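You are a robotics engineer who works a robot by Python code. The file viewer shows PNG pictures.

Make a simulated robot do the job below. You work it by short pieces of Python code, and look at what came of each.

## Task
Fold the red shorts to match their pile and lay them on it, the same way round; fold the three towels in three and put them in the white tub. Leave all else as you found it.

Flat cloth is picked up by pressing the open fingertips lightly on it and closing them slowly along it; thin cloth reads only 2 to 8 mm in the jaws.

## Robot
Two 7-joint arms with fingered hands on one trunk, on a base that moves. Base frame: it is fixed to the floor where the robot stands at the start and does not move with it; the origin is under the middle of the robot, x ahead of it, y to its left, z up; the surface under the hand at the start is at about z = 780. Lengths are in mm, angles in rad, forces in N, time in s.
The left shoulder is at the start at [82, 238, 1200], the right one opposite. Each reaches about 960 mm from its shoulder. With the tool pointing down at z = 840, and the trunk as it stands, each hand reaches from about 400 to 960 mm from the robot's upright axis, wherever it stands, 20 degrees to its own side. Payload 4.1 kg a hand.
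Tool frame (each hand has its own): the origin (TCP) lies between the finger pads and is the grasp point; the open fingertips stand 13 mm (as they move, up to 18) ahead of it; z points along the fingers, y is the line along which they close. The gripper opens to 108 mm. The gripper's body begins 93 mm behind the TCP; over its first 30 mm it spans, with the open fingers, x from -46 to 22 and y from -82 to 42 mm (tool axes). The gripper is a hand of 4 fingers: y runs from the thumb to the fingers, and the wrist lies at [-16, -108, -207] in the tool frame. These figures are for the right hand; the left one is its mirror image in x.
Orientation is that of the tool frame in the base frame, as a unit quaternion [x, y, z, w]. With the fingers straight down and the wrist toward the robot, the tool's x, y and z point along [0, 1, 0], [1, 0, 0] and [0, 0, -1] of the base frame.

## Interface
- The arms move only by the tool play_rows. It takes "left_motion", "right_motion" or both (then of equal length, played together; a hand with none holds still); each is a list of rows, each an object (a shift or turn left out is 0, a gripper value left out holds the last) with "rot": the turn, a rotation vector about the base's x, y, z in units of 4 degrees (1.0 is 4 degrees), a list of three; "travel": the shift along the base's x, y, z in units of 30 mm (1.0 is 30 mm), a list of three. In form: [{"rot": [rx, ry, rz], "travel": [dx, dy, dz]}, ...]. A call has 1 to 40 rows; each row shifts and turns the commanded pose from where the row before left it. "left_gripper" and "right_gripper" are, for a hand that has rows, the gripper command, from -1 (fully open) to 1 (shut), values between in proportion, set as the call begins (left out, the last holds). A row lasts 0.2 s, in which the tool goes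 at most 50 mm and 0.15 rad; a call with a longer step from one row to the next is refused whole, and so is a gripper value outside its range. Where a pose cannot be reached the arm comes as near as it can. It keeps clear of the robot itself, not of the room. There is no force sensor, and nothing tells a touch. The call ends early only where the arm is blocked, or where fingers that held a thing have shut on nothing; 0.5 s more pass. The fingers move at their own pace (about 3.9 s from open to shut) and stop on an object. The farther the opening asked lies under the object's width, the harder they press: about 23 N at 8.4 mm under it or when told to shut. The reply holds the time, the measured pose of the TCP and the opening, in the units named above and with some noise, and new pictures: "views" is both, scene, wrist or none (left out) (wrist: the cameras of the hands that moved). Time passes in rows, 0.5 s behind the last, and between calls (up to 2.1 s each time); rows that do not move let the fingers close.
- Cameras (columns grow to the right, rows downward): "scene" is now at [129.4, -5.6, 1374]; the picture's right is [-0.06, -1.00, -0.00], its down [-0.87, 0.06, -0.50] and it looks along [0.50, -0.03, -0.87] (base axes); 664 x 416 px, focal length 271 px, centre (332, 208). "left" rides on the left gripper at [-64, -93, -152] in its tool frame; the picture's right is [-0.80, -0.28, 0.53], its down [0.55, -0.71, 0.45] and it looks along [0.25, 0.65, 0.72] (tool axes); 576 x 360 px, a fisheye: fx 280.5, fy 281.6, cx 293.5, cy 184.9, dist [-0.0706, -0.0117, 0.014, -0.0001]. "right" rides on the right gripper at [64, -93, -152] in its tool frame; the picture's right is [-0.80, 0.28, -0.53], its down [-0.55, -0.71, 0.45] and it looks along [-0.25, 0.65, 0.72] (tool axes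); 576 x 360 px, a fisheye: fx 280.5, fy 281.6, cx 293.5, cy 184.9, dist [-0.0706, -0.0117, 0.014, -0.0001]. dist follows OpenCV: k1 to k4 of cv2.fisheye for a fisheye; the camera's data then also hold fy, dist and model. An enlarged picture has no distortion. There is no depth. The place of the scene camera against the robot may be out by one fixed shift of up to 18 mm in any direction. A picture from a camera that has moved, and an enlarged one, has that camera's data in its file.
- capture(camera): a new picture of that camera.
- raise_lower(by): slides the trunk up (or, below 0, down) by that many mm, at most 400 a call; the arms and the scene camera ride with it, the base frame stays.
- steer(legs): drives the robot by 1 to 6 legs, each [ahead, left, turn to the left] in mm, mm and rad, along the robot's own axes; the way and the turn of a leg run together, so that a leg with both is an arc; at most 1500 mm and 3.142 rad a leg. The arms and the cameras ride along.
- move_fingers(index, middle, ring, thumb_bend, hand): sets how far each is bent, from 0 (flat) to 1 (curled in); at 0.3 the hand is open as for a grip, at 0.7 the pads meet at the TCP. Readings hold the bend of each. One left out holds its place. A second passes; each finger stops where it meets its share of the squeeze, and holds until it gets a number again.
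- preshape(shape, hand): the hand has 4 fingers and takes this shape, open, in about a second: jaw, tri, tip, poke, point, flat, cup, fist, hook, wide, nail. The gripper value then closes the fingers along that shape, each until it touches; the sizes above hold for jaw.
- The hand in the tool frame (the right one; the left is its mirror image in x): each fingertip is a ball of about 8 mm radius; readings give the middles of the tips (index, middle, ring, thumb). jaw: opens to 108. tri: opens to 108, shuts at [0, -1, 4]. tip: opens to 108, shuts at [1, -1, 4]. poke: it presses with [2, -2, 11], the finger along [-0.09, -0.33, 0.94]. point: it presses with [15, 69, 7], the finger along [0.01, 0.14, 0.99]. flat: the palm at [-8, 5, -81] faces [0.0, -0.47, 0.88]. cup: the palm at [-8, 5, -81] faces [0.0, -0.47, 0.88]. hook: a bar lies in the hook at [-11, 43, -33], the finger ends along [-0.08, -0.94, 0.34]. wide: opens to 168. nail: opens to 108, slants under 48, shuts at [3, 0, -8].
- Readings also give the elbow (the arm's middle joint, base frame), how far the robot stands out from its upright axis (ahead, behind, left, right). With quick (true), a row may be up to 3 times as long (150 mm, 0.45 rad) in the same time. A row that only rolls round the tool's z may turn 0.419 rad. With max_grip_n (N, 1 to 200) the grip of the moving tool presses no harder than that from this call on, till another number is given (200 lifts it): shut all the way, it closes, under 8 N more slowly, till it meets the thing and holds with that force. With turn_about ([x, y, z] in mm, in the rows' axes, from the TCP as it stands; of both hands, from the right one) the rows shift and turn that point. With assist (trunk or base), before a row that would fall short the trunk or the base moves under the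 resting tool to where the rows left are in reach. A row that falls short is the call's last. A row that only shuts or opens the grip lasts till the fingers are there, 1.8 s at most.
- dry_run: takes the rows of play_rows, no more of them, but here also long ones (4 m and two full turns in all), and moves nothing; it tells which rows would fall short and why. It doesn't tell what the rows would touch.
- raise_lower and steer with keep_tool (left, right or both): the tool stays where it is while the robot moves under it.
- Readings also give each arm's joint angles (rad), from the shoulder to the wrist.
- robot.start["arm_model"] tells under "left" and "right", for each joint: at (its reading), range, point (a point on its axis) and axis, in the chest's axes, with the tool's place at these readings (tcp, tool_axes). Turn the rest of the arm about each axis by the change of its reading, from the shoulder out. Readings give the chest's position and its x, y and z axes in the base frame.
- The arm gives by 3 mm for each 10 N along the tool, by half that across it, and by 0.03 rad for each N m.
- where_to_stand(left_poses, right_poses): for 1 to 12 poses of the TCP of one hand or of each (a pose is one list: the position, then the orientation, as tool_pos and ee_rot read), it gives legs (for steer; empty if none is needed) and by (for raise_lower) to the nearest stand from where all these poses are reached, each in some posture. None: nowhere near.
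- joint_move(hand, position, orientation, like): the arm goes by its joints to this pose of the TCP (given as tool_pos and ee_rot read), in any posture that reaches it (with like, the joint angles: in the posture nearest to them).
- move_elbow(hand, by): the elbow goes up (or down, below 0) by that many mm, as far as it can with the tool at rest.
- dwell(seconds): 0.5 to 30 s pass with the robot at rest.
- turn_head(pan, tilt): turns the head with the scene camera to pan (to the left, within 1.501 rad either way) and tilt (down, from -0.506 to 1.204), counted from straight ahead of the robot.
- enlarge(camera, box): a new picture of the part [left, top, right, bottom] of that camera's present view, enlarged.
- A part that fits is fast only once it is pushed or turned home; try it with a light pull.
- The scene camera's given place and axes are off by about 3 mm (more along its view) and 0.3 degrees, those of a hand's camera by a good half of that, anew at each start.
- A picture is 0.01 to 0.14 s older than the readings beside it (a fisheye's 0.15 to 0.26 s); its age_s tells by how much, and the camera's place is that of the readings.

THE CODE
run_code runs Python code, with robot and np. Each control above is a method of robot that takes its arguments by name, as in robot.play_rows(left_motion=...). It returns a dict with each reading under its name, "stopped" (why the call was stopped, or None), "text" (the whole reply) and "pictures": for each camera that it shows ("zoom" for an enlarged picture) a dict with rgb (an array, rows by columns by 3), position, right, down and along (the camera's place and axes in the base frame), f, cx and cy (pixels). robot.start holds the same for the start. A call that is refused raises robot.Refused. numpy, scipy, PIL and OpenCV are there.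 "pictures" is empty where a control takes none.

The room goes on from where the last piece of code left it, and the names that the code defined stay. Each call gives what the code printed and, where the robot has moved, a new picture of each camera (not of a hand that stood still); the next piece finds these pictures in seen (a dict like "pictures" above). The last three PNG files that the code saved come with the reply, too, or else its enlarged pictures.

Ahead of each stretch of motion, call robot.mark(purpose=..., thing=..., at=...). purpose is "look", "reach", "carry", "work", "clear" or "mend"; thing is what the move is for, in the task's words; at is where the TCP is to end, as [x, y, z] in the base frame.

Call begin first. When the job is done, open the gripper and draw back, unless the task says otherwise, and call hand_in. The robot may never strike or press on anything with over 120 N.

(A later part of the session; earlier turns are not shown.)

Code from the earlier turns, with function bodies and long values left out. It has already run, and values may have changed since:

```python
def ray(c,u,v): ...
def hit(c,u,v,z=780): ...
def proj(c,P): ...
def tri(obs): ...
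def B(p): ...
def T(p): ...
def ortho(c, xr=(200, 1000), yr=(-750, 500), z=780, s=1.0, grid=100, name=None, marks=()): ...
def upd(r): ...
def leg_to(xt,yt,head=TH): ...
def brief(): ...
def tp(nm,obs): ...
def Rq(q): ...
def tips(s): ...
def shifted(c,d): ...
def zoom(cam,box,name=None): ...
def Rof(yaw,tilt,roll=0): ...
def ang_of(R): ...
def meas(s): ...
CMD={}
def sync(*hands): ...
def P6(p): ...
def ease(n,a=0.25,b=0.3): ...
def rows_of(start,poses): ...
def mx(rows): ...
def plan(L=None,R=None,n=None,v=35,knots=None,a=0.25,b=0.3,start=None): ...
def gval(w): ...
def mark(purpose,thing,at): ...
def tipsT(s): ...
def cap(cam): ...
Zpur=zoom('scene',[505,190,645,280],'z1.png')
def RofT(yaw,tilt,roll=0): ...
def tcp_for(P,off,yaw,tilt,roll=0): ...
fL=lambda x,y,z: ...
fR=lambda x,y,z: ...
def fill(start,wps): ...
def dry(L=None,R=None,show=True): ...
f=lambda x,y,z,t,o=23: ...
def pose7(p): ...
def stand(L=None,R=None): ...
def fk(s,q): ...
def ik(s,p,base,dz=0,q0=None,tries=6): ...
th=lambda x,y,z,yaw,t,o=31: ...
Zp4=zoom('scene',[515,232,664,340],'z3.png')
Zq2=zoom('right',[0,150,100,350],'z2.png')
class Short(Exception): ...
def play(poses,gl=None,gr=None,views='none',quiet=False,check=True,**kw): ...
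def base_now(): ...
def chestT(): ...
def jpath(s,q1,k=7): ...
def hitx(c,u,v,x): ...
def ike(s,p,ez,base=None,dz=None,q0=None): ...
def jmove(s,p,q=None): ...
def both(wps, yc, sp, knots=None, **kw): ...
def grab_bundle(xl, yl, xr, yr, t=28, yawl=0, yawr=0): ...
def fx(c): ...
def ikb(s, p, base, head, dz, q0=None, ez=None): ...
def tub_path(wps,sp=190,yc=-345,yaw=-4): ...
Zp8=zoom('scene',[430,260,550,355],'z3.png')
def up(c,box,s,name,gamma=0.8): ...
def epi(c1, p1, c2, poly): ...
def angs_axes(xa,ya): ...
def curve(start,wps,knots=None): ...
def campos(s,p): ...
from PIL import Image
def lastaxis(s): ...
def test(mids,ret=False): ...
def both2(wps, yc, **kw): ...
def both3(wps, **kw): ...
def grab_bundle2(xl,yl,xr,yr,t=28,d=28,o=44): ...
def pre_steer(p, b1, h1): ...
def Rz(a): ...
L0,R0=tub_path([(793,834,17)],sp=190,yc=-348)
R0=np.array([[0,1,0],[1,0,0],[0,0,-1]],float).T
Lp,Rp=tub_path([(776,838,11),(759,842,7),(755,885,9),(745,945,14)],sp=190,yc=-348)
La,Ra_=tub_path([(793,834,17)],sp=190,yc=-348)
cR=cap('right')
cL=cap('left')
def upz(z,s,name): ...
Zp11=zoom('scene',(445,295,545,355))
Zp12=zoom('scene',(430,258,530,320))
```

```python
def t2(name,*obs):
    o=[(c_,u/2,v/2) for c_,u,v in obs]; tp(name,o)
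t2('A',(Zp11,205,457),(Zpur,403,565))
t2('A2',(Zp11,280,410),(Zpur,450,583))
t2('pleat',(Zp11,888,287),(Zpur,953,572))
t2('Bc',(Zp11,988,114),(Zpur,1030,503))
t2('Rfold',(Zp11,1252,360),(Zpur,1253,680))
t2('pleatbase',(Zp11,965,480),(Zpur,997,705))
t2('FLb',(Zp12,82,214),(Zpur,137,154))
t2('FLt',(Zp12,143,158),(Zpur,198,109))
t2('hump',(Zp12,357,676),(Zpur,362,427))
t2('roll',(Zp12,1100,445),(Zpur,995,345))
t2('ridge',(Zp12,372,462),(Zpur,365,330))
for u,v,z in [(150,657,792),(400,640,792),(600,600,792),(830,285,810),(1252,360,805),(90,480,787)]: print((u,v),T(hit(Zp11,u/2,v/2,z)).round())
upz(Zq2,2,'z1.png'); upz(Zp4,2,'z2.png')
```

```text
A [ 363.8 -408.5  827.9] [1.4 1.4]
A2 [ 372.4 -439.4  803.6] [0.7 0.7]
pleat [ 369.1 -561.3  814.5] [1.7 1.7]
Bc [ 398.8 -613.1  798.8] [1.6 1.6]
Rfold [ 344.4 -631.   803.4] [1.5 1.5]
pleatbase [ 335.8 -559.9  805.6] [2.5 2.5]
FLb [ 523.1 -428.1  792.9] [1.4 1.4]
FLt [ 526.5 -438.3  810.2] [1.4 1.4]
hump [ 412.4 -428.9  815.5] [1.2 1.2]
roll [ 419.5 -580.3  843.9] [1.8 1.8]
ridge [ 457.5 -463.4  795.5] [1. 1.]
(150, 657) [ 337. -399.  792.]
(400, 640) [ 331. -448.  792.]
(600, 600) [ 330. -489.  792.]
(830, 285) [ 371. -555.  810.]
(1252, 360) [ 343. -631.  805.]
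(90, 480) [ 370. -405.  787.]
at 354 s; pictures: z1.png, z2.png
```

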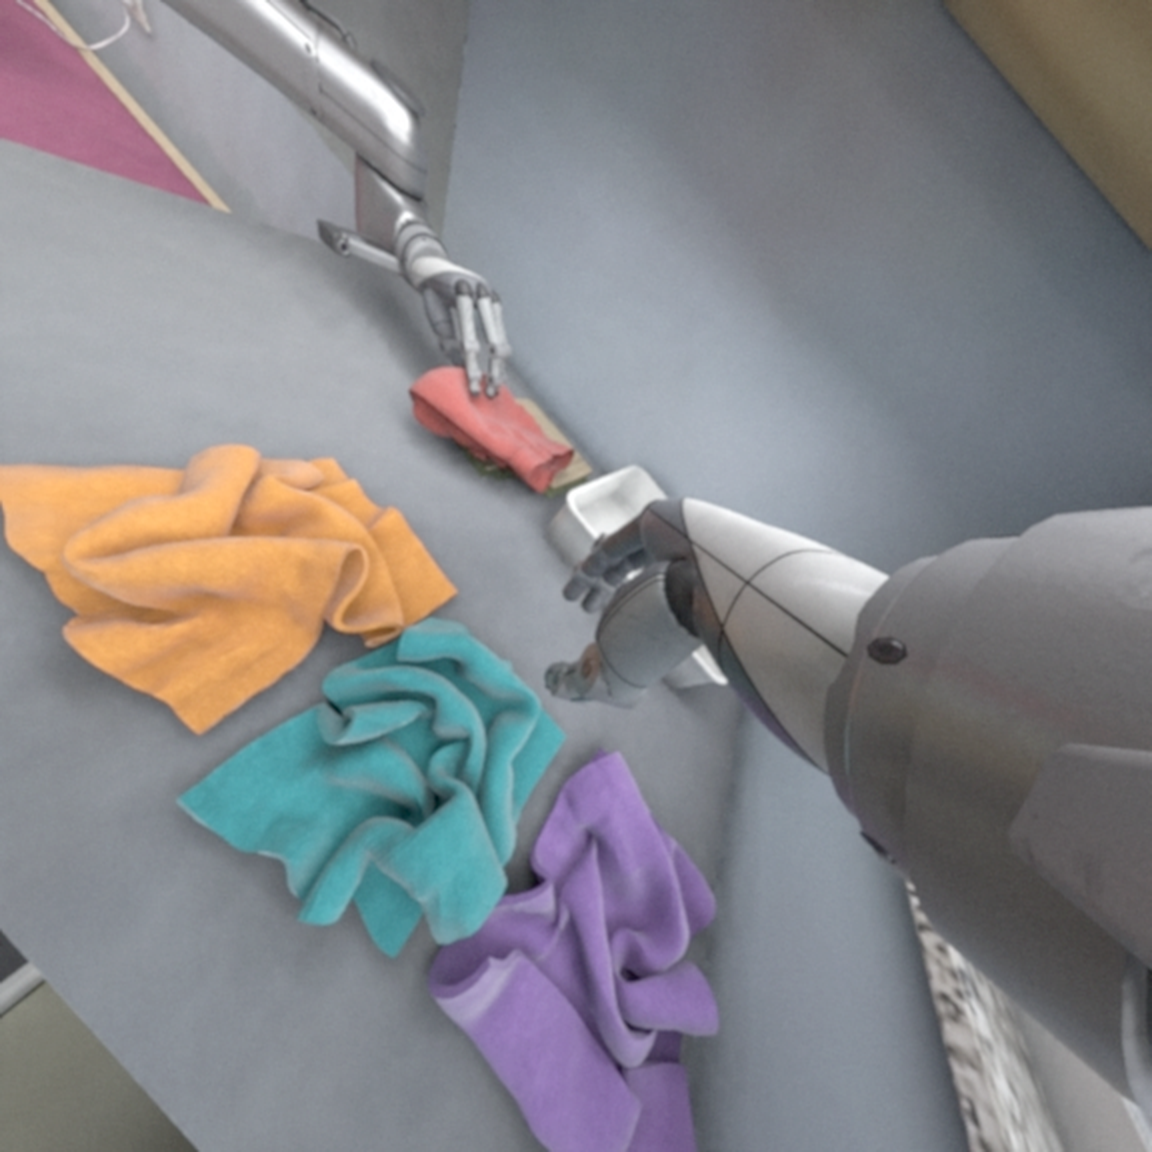

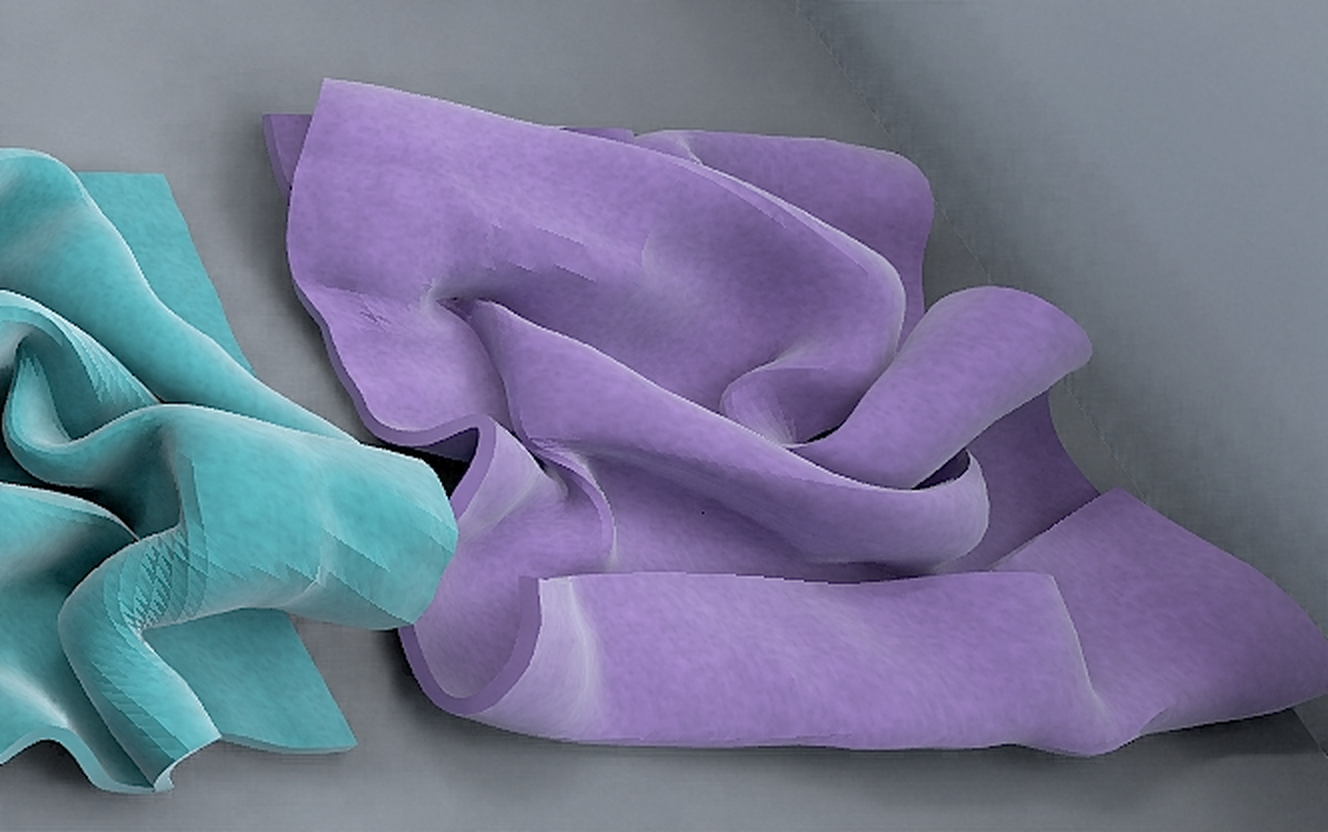

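```python
mark('reach','purple towel',(408,-438,800))
r=upd(robot.steer(legs=[[float(x) for x in leg_to(-108,-22)]])); sync(); print(r['stopped']); print(brief()); print(CMD)
c=cap('scene'); cR=cap('right'); cL=cap('left')
Zp13=zoom('scene',(440,220,550,295)); upz(Zp13,2,'z1.png')
```

```text
None
t 356.1 stopped None base(T) [-110.  -22.] head -0.001 chest z 1354.9
left T [ 568.1 -124.6  944.1] w 28.4 elbow [ 291.  191. 1140.] q [0.967, 0.145, -1.367, 1.377, 0.063, -1.452, 1.681]
right T [ 601.  -311.6  944.3] w 28.0 elbow [ 132. -473. 1079.] q [0.377, 0.661, -0.531, 1.714, 0.276, -0.909, 0.641]
None
{'left': array([ 568.1 , -124.58,  944.1 ,    7.43,   13.93,   -0.16]), 'right': array([ 601.02, -311.59,  944.3 ,    7.41,   13.99,   -0.06])}
at 356 s; pictures: scene, right, left, z1.png
```

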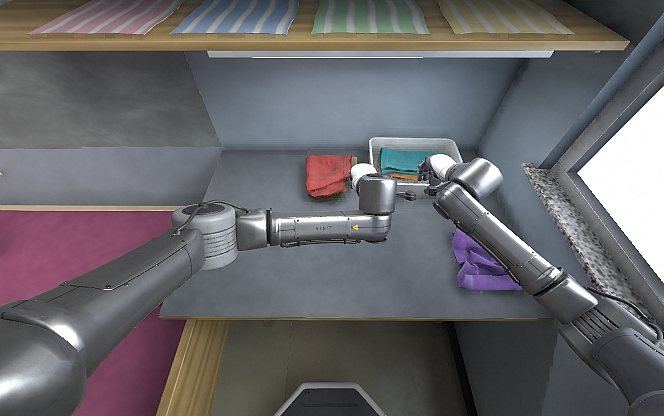

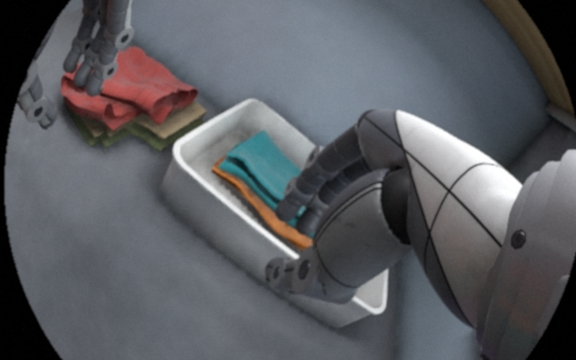

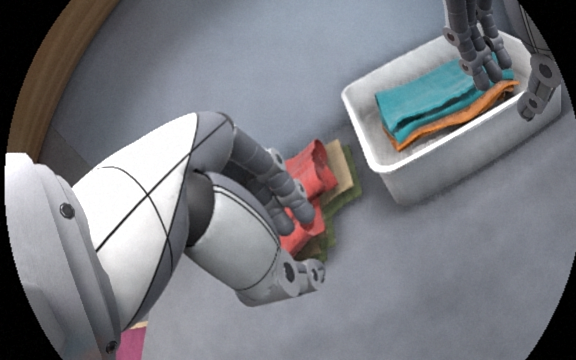

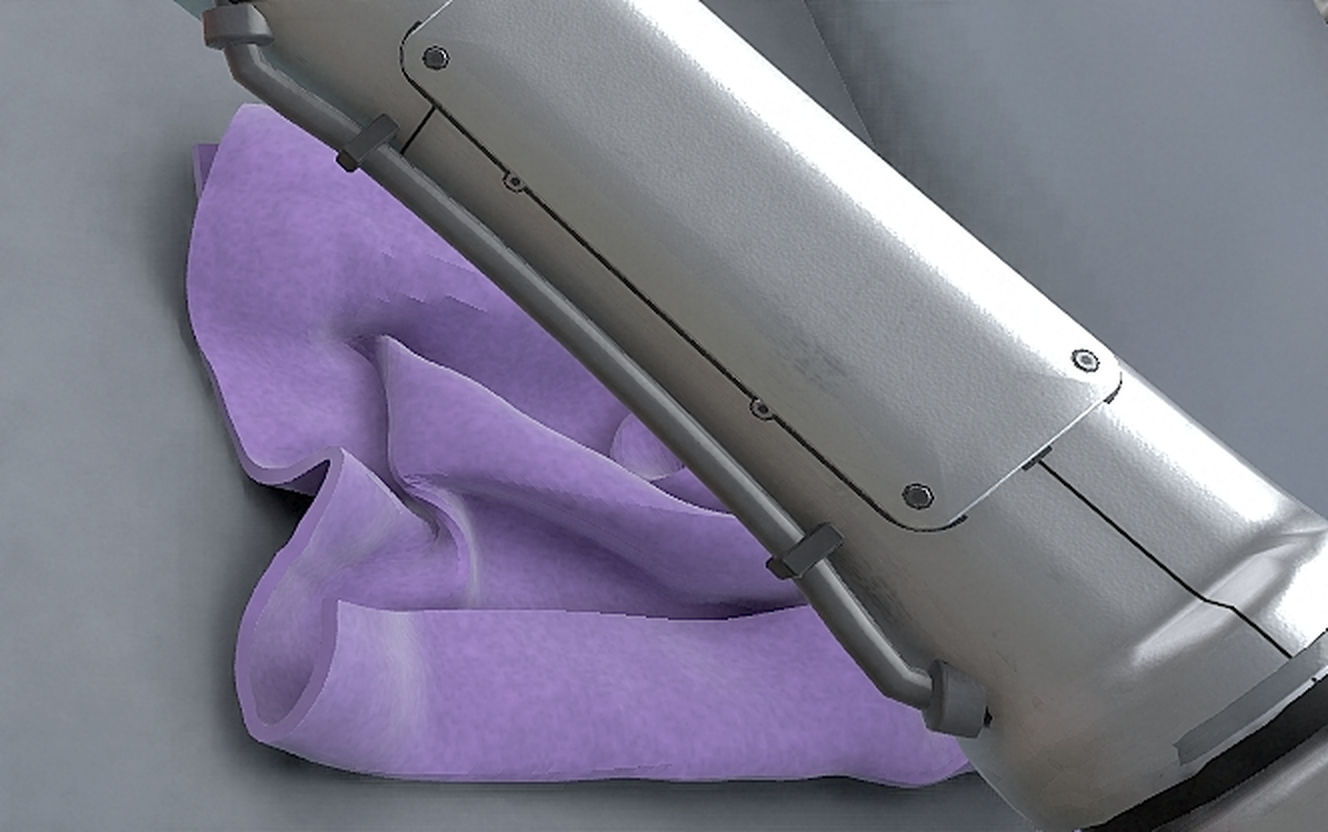

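```python
for ez in (1000,1050,1100): 
    e_,q_,el_,wr_=ike('right',(408,-436,802,-22,-3,0),ez); print(ez,round(e_,1),q_.round(2),el_.round(),wr_.round())
mark('reach','purple towel',(408,-436,802))
play(plan(L=[(470,-10,935,0,10,0),(400,90,900,0,6,0)],R=[(500,-385,925,-8,6,0),(412,-432,862,-22,-3,0)],v=32),gr=30,gl=36)
print(brief())
cR=cap('right'); Zr1=zoom('right',(170,170,400,360),'z1.png'); upz(Zr1,2,'z1.png')
for P_ in [(412.4,-428.9,815.5),(363.8,-408.5,827.9),(408,-438,800)]: print(2*proj(Zr1,B(np.array(P_))))
Zp14=zoom('scene',(440,220,550,295)); upz(Zp14,2,'z2.png')
```

```text
1000 0.0 [-0.06  0.4  -0.16  1.76  0.04 -1.15  0.65] [ -26. -409. 1000.] [ 312. -415. 1014.]
1050 0.0 [-0.03  0.68 -0.44  1.78  0.11 -1.08  1.01] [ -15. -495. 1050.] [ 312. -415. 1014.]
1100 0.0 [ 0.06  0.89 -0.69  1.79  0.13 -1.02  1.28] [  12. -547. 1100.] [ 312. -415. 1014.]
left n 12 t 359.1 cmd [400.  90. 900.   0.   6.  -0.] err [-0.5  1.3  1.1  0.1 -0.  -0. ] w 36.8 tips [[-9.4, 25.9, 3.9], [10.7, 25.6, 4.4], [2.3, -26.3, 3.1]]
right n 12 t 359.1 cmd [ 412. -432.  862.  -22.   -3.    0.] err [-0.   0.4 -0.1  0.1 -0.  -0.1] w 31.2 tips [[8.5, 22.9, 3.7], [-10.4, 22.2, 3.8], [-1.0, -24.5, 3.2]]
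t 359.1 stopped None base(T) [-110.  -22.] head -0.001 chest z 1354.9
left T [399.5  91.3 901.1] w 36.8 elbow [ 186.  435. 1124.] q [0.62, 0.75, -1.429, 2.122, -0.065, -1.436, 1.642]
right T [ 412.  -431.6  861.9] w 31.2 elbow [ -13. -499. 1054.] q [-0.021, 0.698, -0.351, 1.941, 0.168, -1.253, 0.942]
None
[483.74 428.7 ]
[387.01 687.18]
[491.41 469.18]
at 359 s; pictures: scene, right, left, z1.png, z2.png
```

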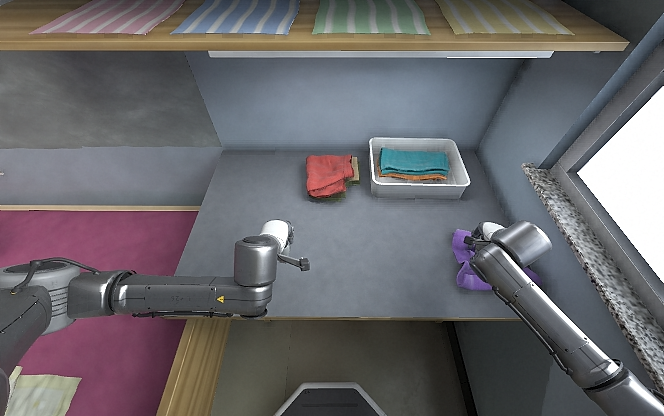

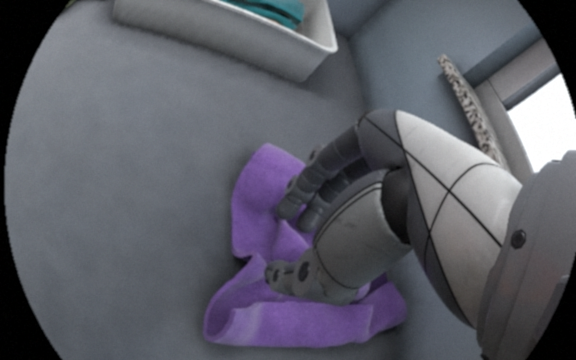

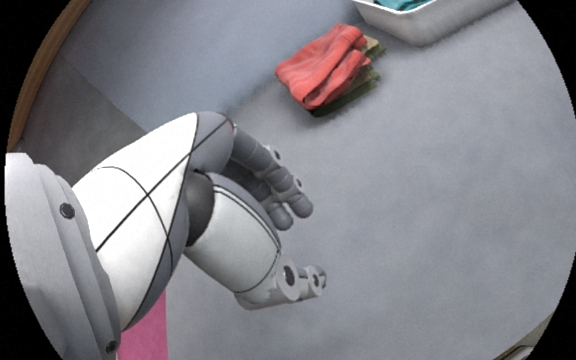

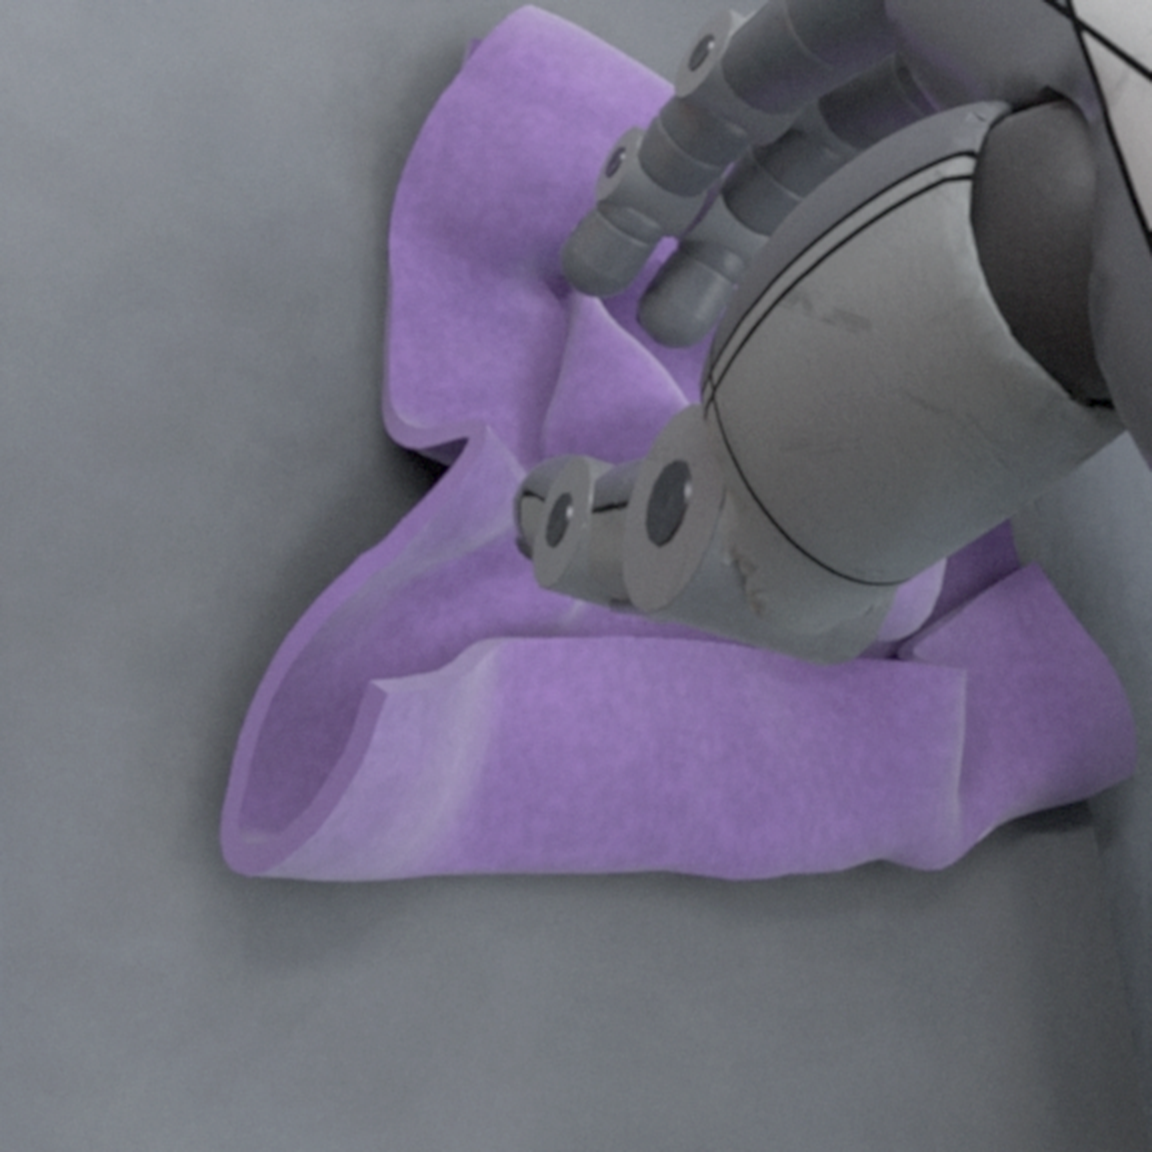

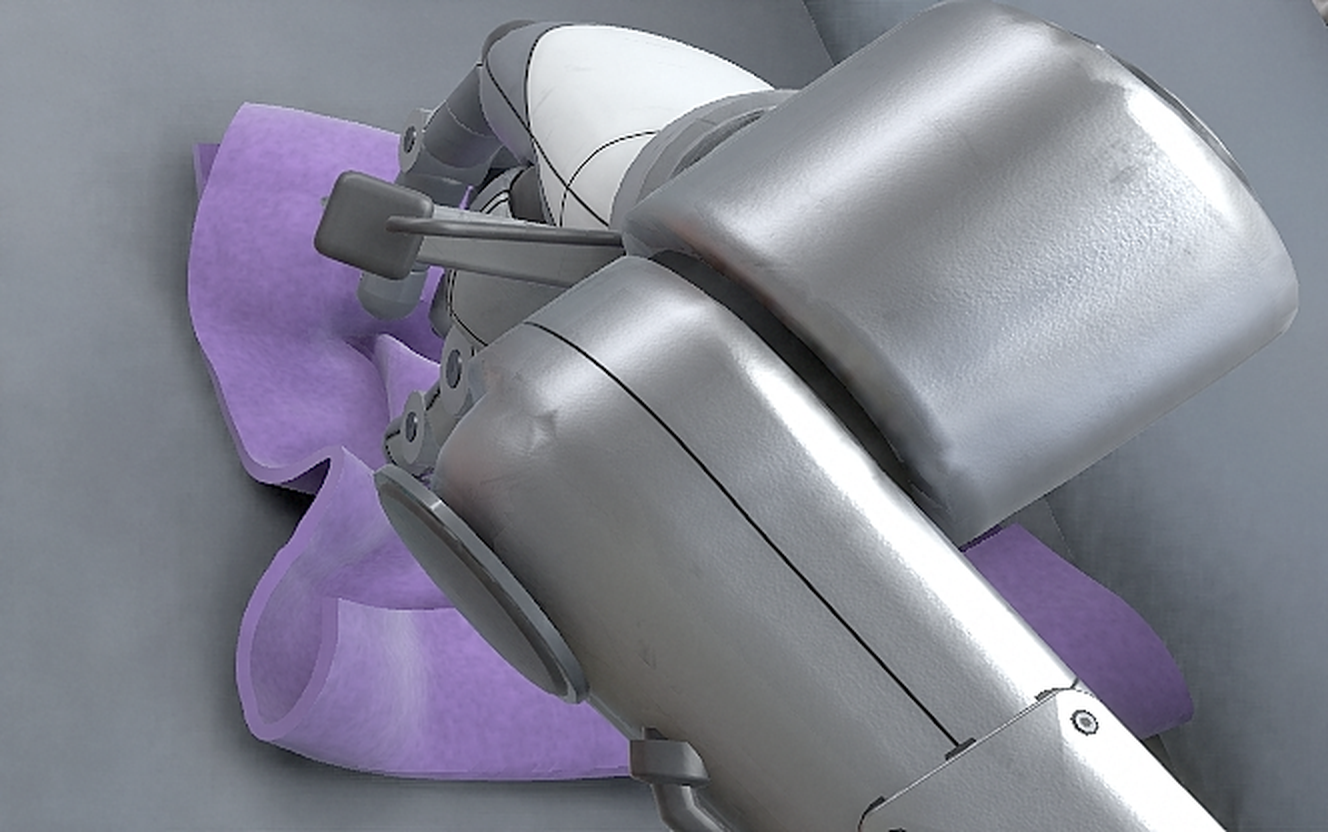

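```python
g=(411,-440,799,-18,-3,0)
play(plan(R=[(411,-438,825,-19,-3,0),g],v=16,b=0.45))
play({'right':np.array([g]*6,float)},gr=0)
print(brief())
mark('carry','purple towel',(405,-120,803))
play(plan(R=[(409,-400,803,-18,-3,0),(405,-120,803,-18,-3,0)],v=26))
Zp15=zoom('scene',(330,210,480,310)); upz(Zp15,2,'z2.png')
cR=cap('right'); Zr2=zoom('right',(170,150,420,360)); upz(Zr2,2,'z1.png')
cL=cap('left')
```

```text
right n 6 t 360.8 cmd [ 411. -440.  799.  -18.   -3.    0.] err [-0.5  0.9  1.3  0.2  0.  -0.1] w 31.2 tips [[8.5, 22.9, 3.7], [-10.4, 22.2, 3.8], [-1.0, -24.5, 3.2]]
right n 6 t 364.1 cmd [ 411. -440.  799.  -18.   -3.    0.] err [-0.4  0.6  2.   0.2  0.  -0.1] w 0.0 tips [[7.6, 2.6, 4.7], [-8.2, 6.0, 5.5], [0.3, -11.9, 3.8]]
t 364.1 stopped None base(T) [-110.  -22.] head -0.001 chest z 1354.8
left T [399.3  90.9 900.4] w 36.8 elbow [ 186.  435. 1123.] q [0.62, 0.749, -1.429, 2.121, -0.066, -1.436, 1.642]
right T [ 410.6 -439.4  801. ] w 0.0 elbow [ -19. -493. 1050.] q [-0.035, 0.682, -0.401, 1.777, 0.152, -1.044, 0.894]
None
right n 17 t 368.8 cmd [ 405. -120.  803.  -18.   -3.    0.] err [ 0.   0.2  0.5  0.2 -0.   0. ] w 0.0 tips [[7.6, 2.6, 4.7], [-10.0, 5.7, 6.0], [0.3, -11.9, 3.8]]
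at 369 s; pictures: scene, right, z2.png, z1.png
```

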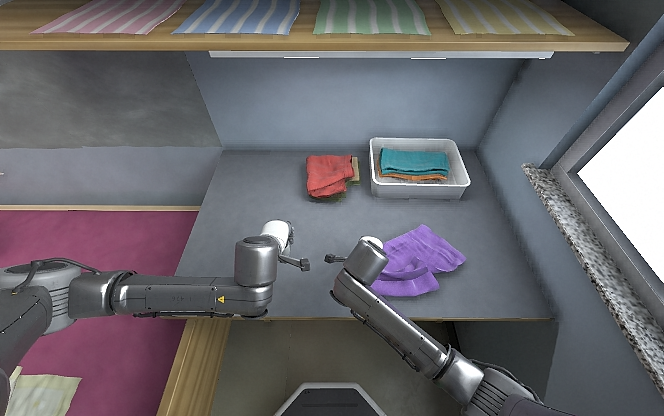

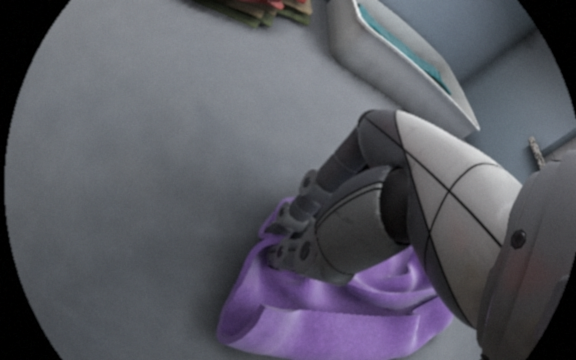

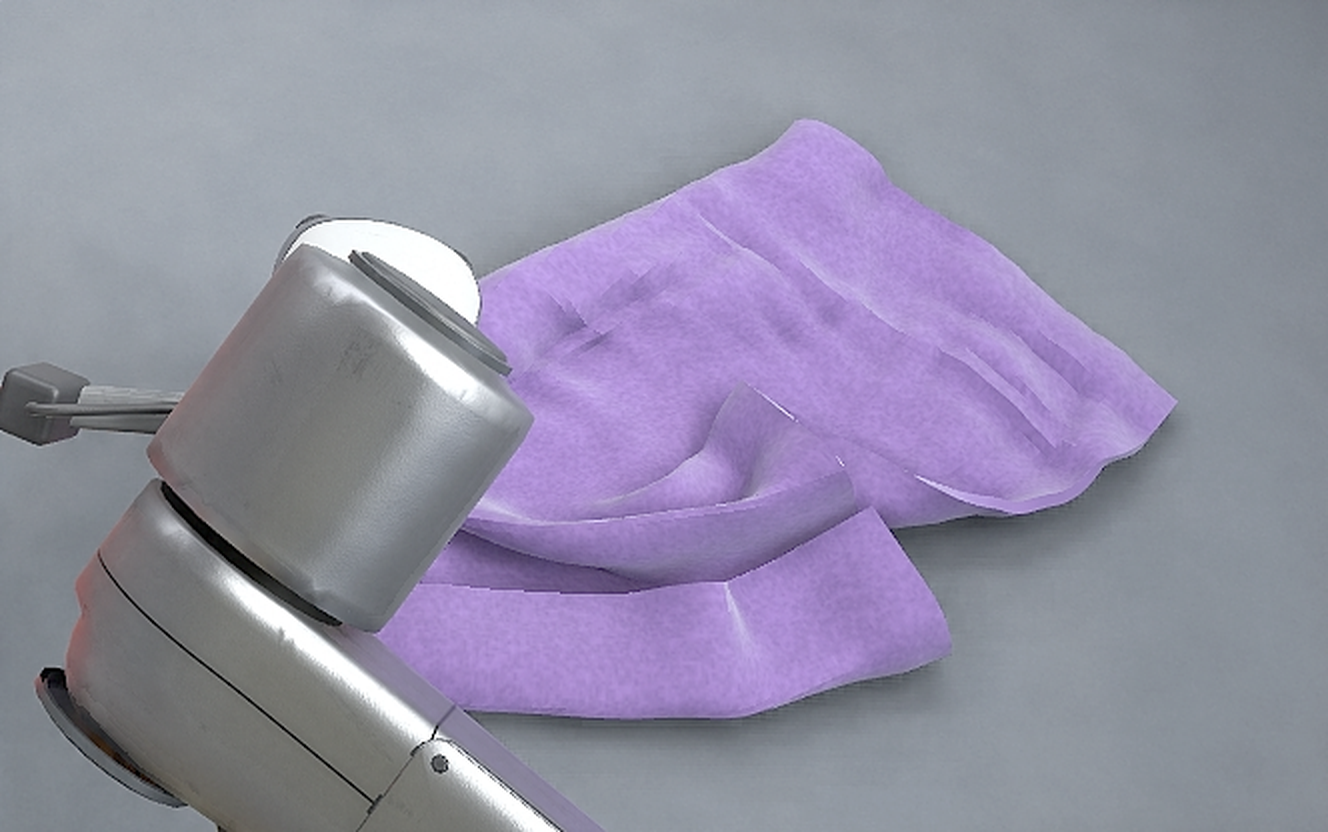

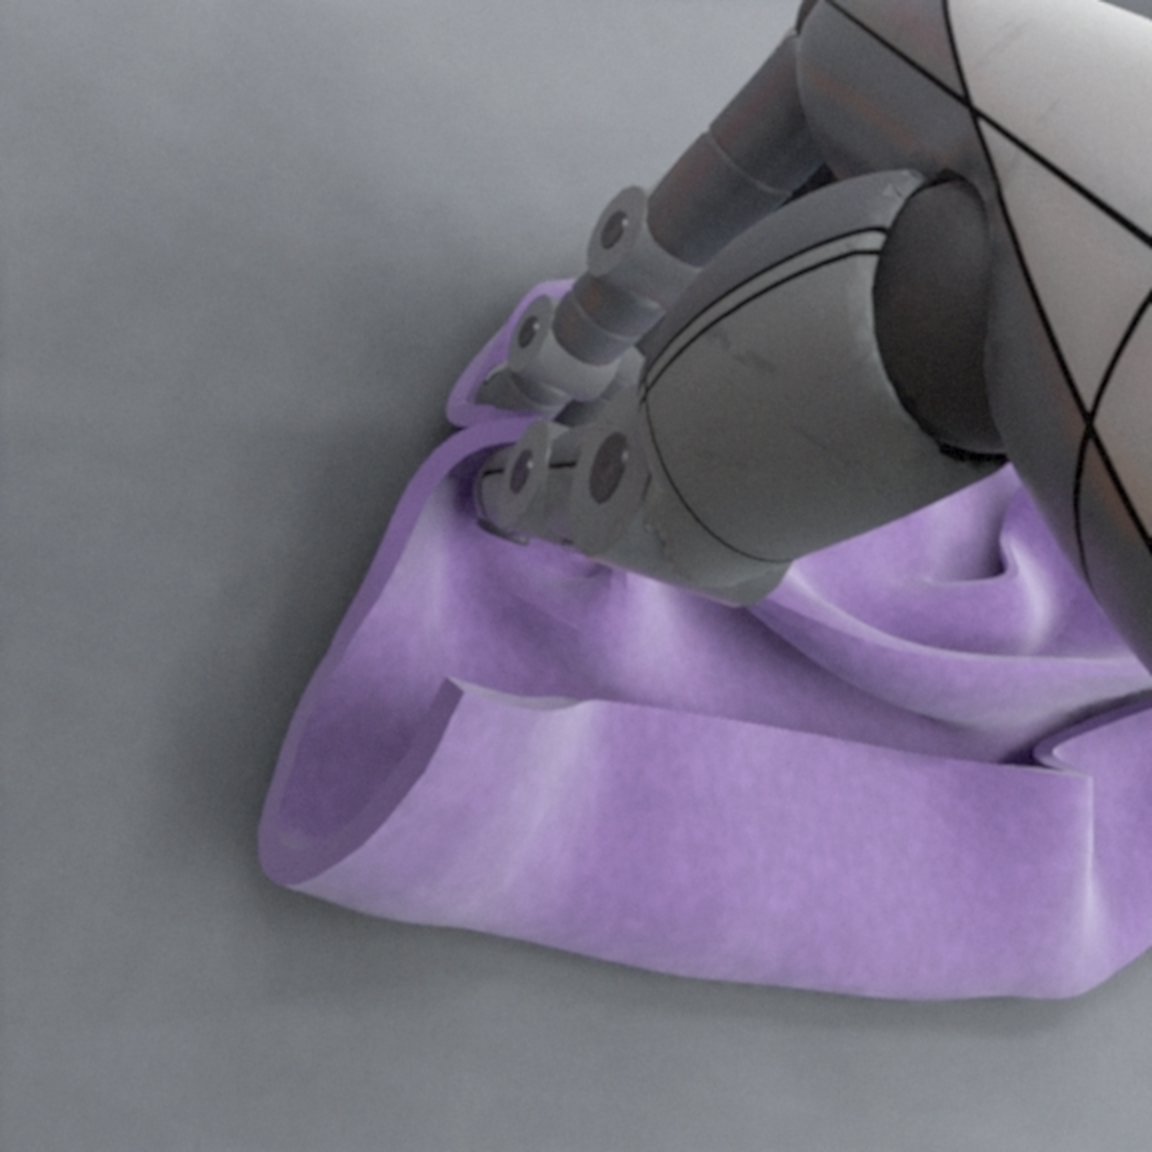

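```python
for u,v,z in [(873,507,800),(950,650,800),(728,582,812),(735,717,795),(600,592,803),(845,465,825),(855,510,800),(890,528,787),(745,383,820),(1176,403,787),(805,120,795)]: print((u,v),T(hit(Zp15,u/2,v/2,z)).round())
for u,v,z in [(455,682,828),(590,700,804),(265,870,795),(1090,775,812)]: print((u,v),T(hit(Zr2,u/2,v/2,z)).round())
Image.fromarray(cL['rgb']).resize((1152,720),Image.LANCZOS).save('l.png')
Zp16=zoom('scene',(400,250,450,300)); upz(Zp16,2,'z2.png')
```

```text
(873, 507) [ 387. -322.  800.]
(950, 650) [ 335. -337.  800.]
(728, 582) [ 354. -262.  812.]
(735, 717) [ 313. -261.  795.]
(600, 592) [ 354. -220.  803.]
(845, 465) [ 391. -306.  825.]
(855, 510) [ 386. -315.  800.]
(890, 528) [ 385. -331.  787.]
(745, 383) [ 425. -279.  820.]
(1176, 403) [ 435. -449.  787.]
(805, 120) [ 557. -333.  795.]
(455, 682) [357. -94. 828.]
(590, 700) [ 359. -131.  804.]
(265, 870) [332. -82. 795.]
(1090, 775) [ 354. -257.  812.]
at 369 s; pictures: l.png, z2.png
```

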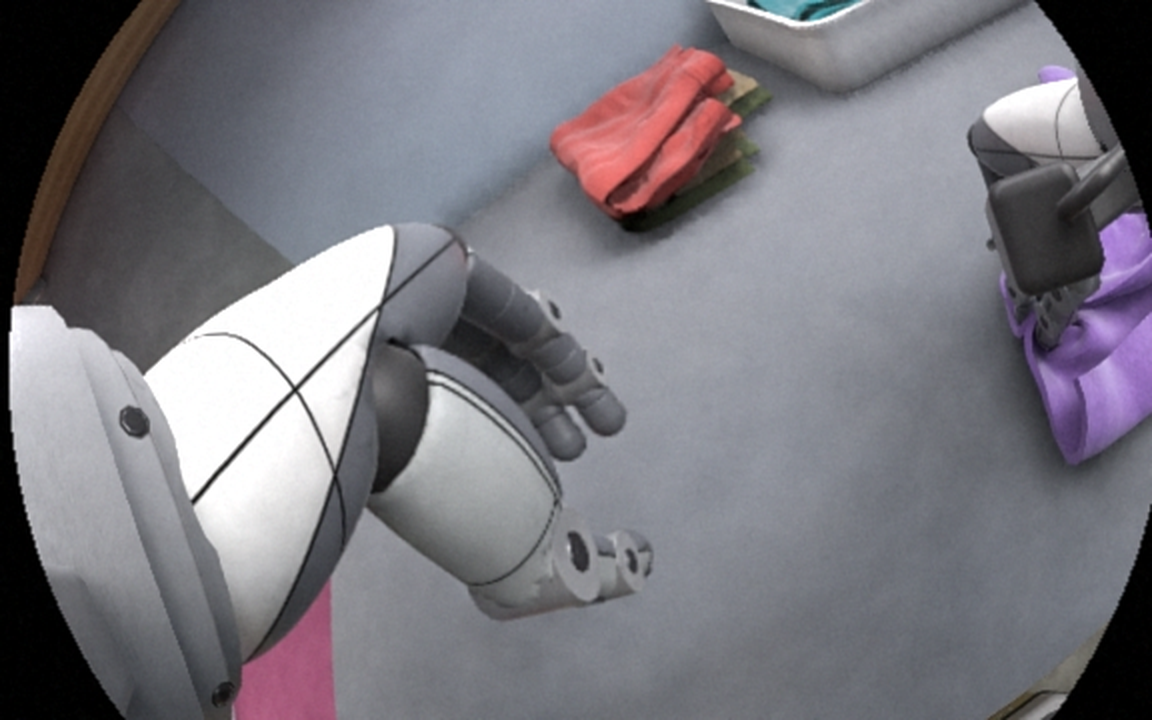

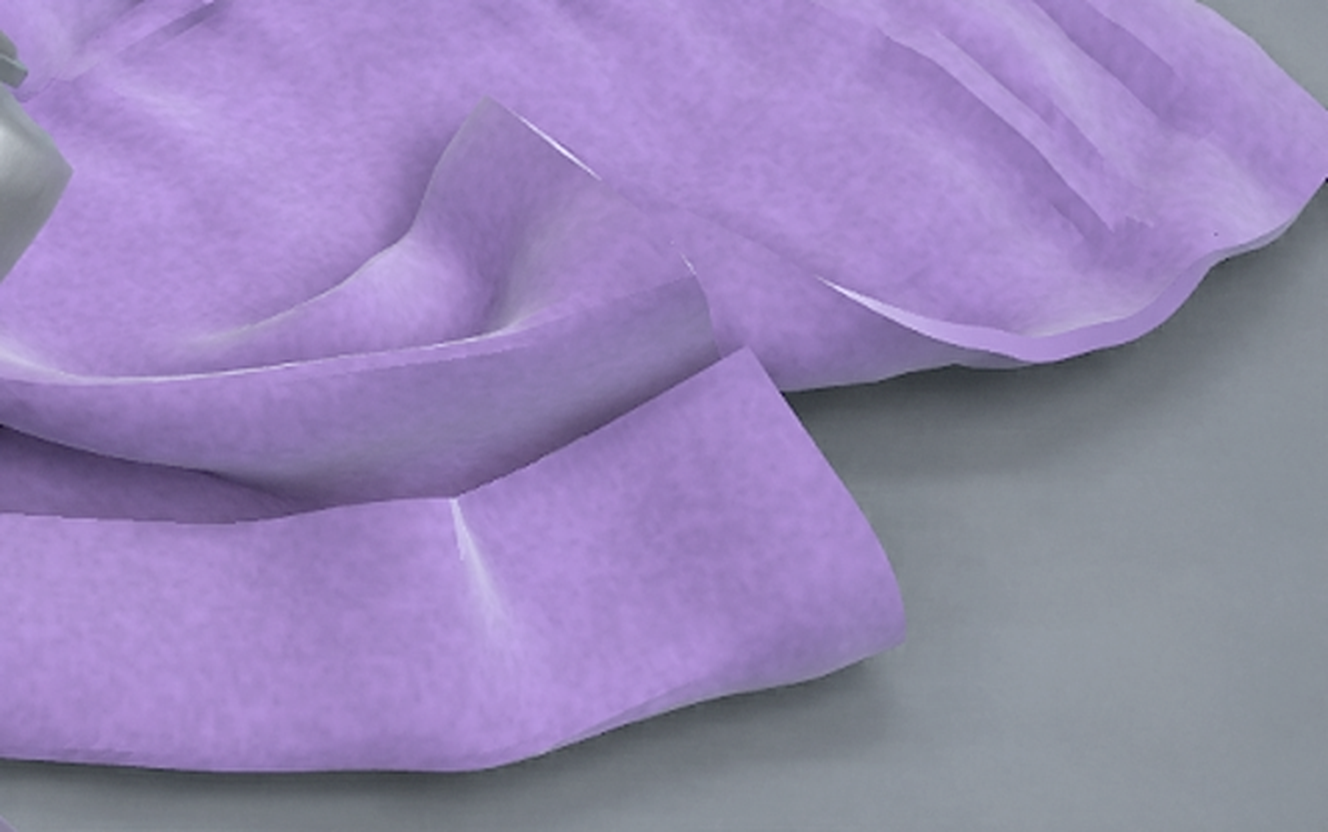

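```python
mark('clear','purple towel',(405,-125,835))
play(plan(R=[(405,-120,810,-18,-3,0)],n=5),gr=28)
mark('reach','purple towel',(368,-300,803))
play(plan(L=[(385,40,890,0,4,0),(352,-105,868,5,0,0)],R=[(402,-135,850,-15,-2,0),(385,-220,872,-5,0,0),(362,-298,862,5,0,0)],v=26),gl=34,gr=28)
print(brief())
cR=cap('right'); Zr3=zoom('right',(190,190,360,360)); upz(Zr3,2,'z1.png')
cL=cap('left'); Zl3=zoom('left',(230,190,400,360)); upz(Zl3,2,'z2.png')
Zp17=zoom('scene',(345,240,455,310)); upz(Zp17,2,'z3.png')
```

```text
right n 5 t 370.7 cmd [ 405. -120.  810.  -18.   -3.    0.] err [-0.7 -0.2  0.3  0.1 -0.   0. ] w 28.4 tips [[8.6, 21.8, 4.2], [-10.1, 23.1, 4.2], [-0.9, -22.2, 3.8]]
left n 13 t 374.3 cmd [ 352. -105.  868.    5.   -0.    0.] err [-0.1  0.2  0.4 -0.1  0.2  0.1] w 33.6 tips [[-9.3, 24.0, 3.8], [9.7, 25.1, 4.0], [2.3, -26.3, 3.1]]
right n 13 t 374.3 cmd [ 362. -298.  862.    5.   -0.    0.] err [-0.7 -0.5 -0.1 -0.1 -0.1  0.3] w 28.4 tips [[8.6, 21.8, 4.2], [-10.1, 23.1, 4.2], [-0.9, -22.2, 3.8]]
t 374.3 stopped None base(T) [-110.  -22.] head -0.001 chest z 1354.2
left T [ 351.9 -104.8  868.4] w 33.6 elbow [ 211.  240. 1056.] q [0.665, 0.204, -1.482, 1.81, 0.01, -1.716, 1.733]
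right T [ 361.3 -298.5  861.9] w 28.4 elbow [ -32. -505. 1058.] q [-0.063, 0.737, -0.611, 2.143, 0.096, -1.124, 0.803]
None
at 374 s; pictures: scene, right, left, z1.png, z2.png, z3.png
```

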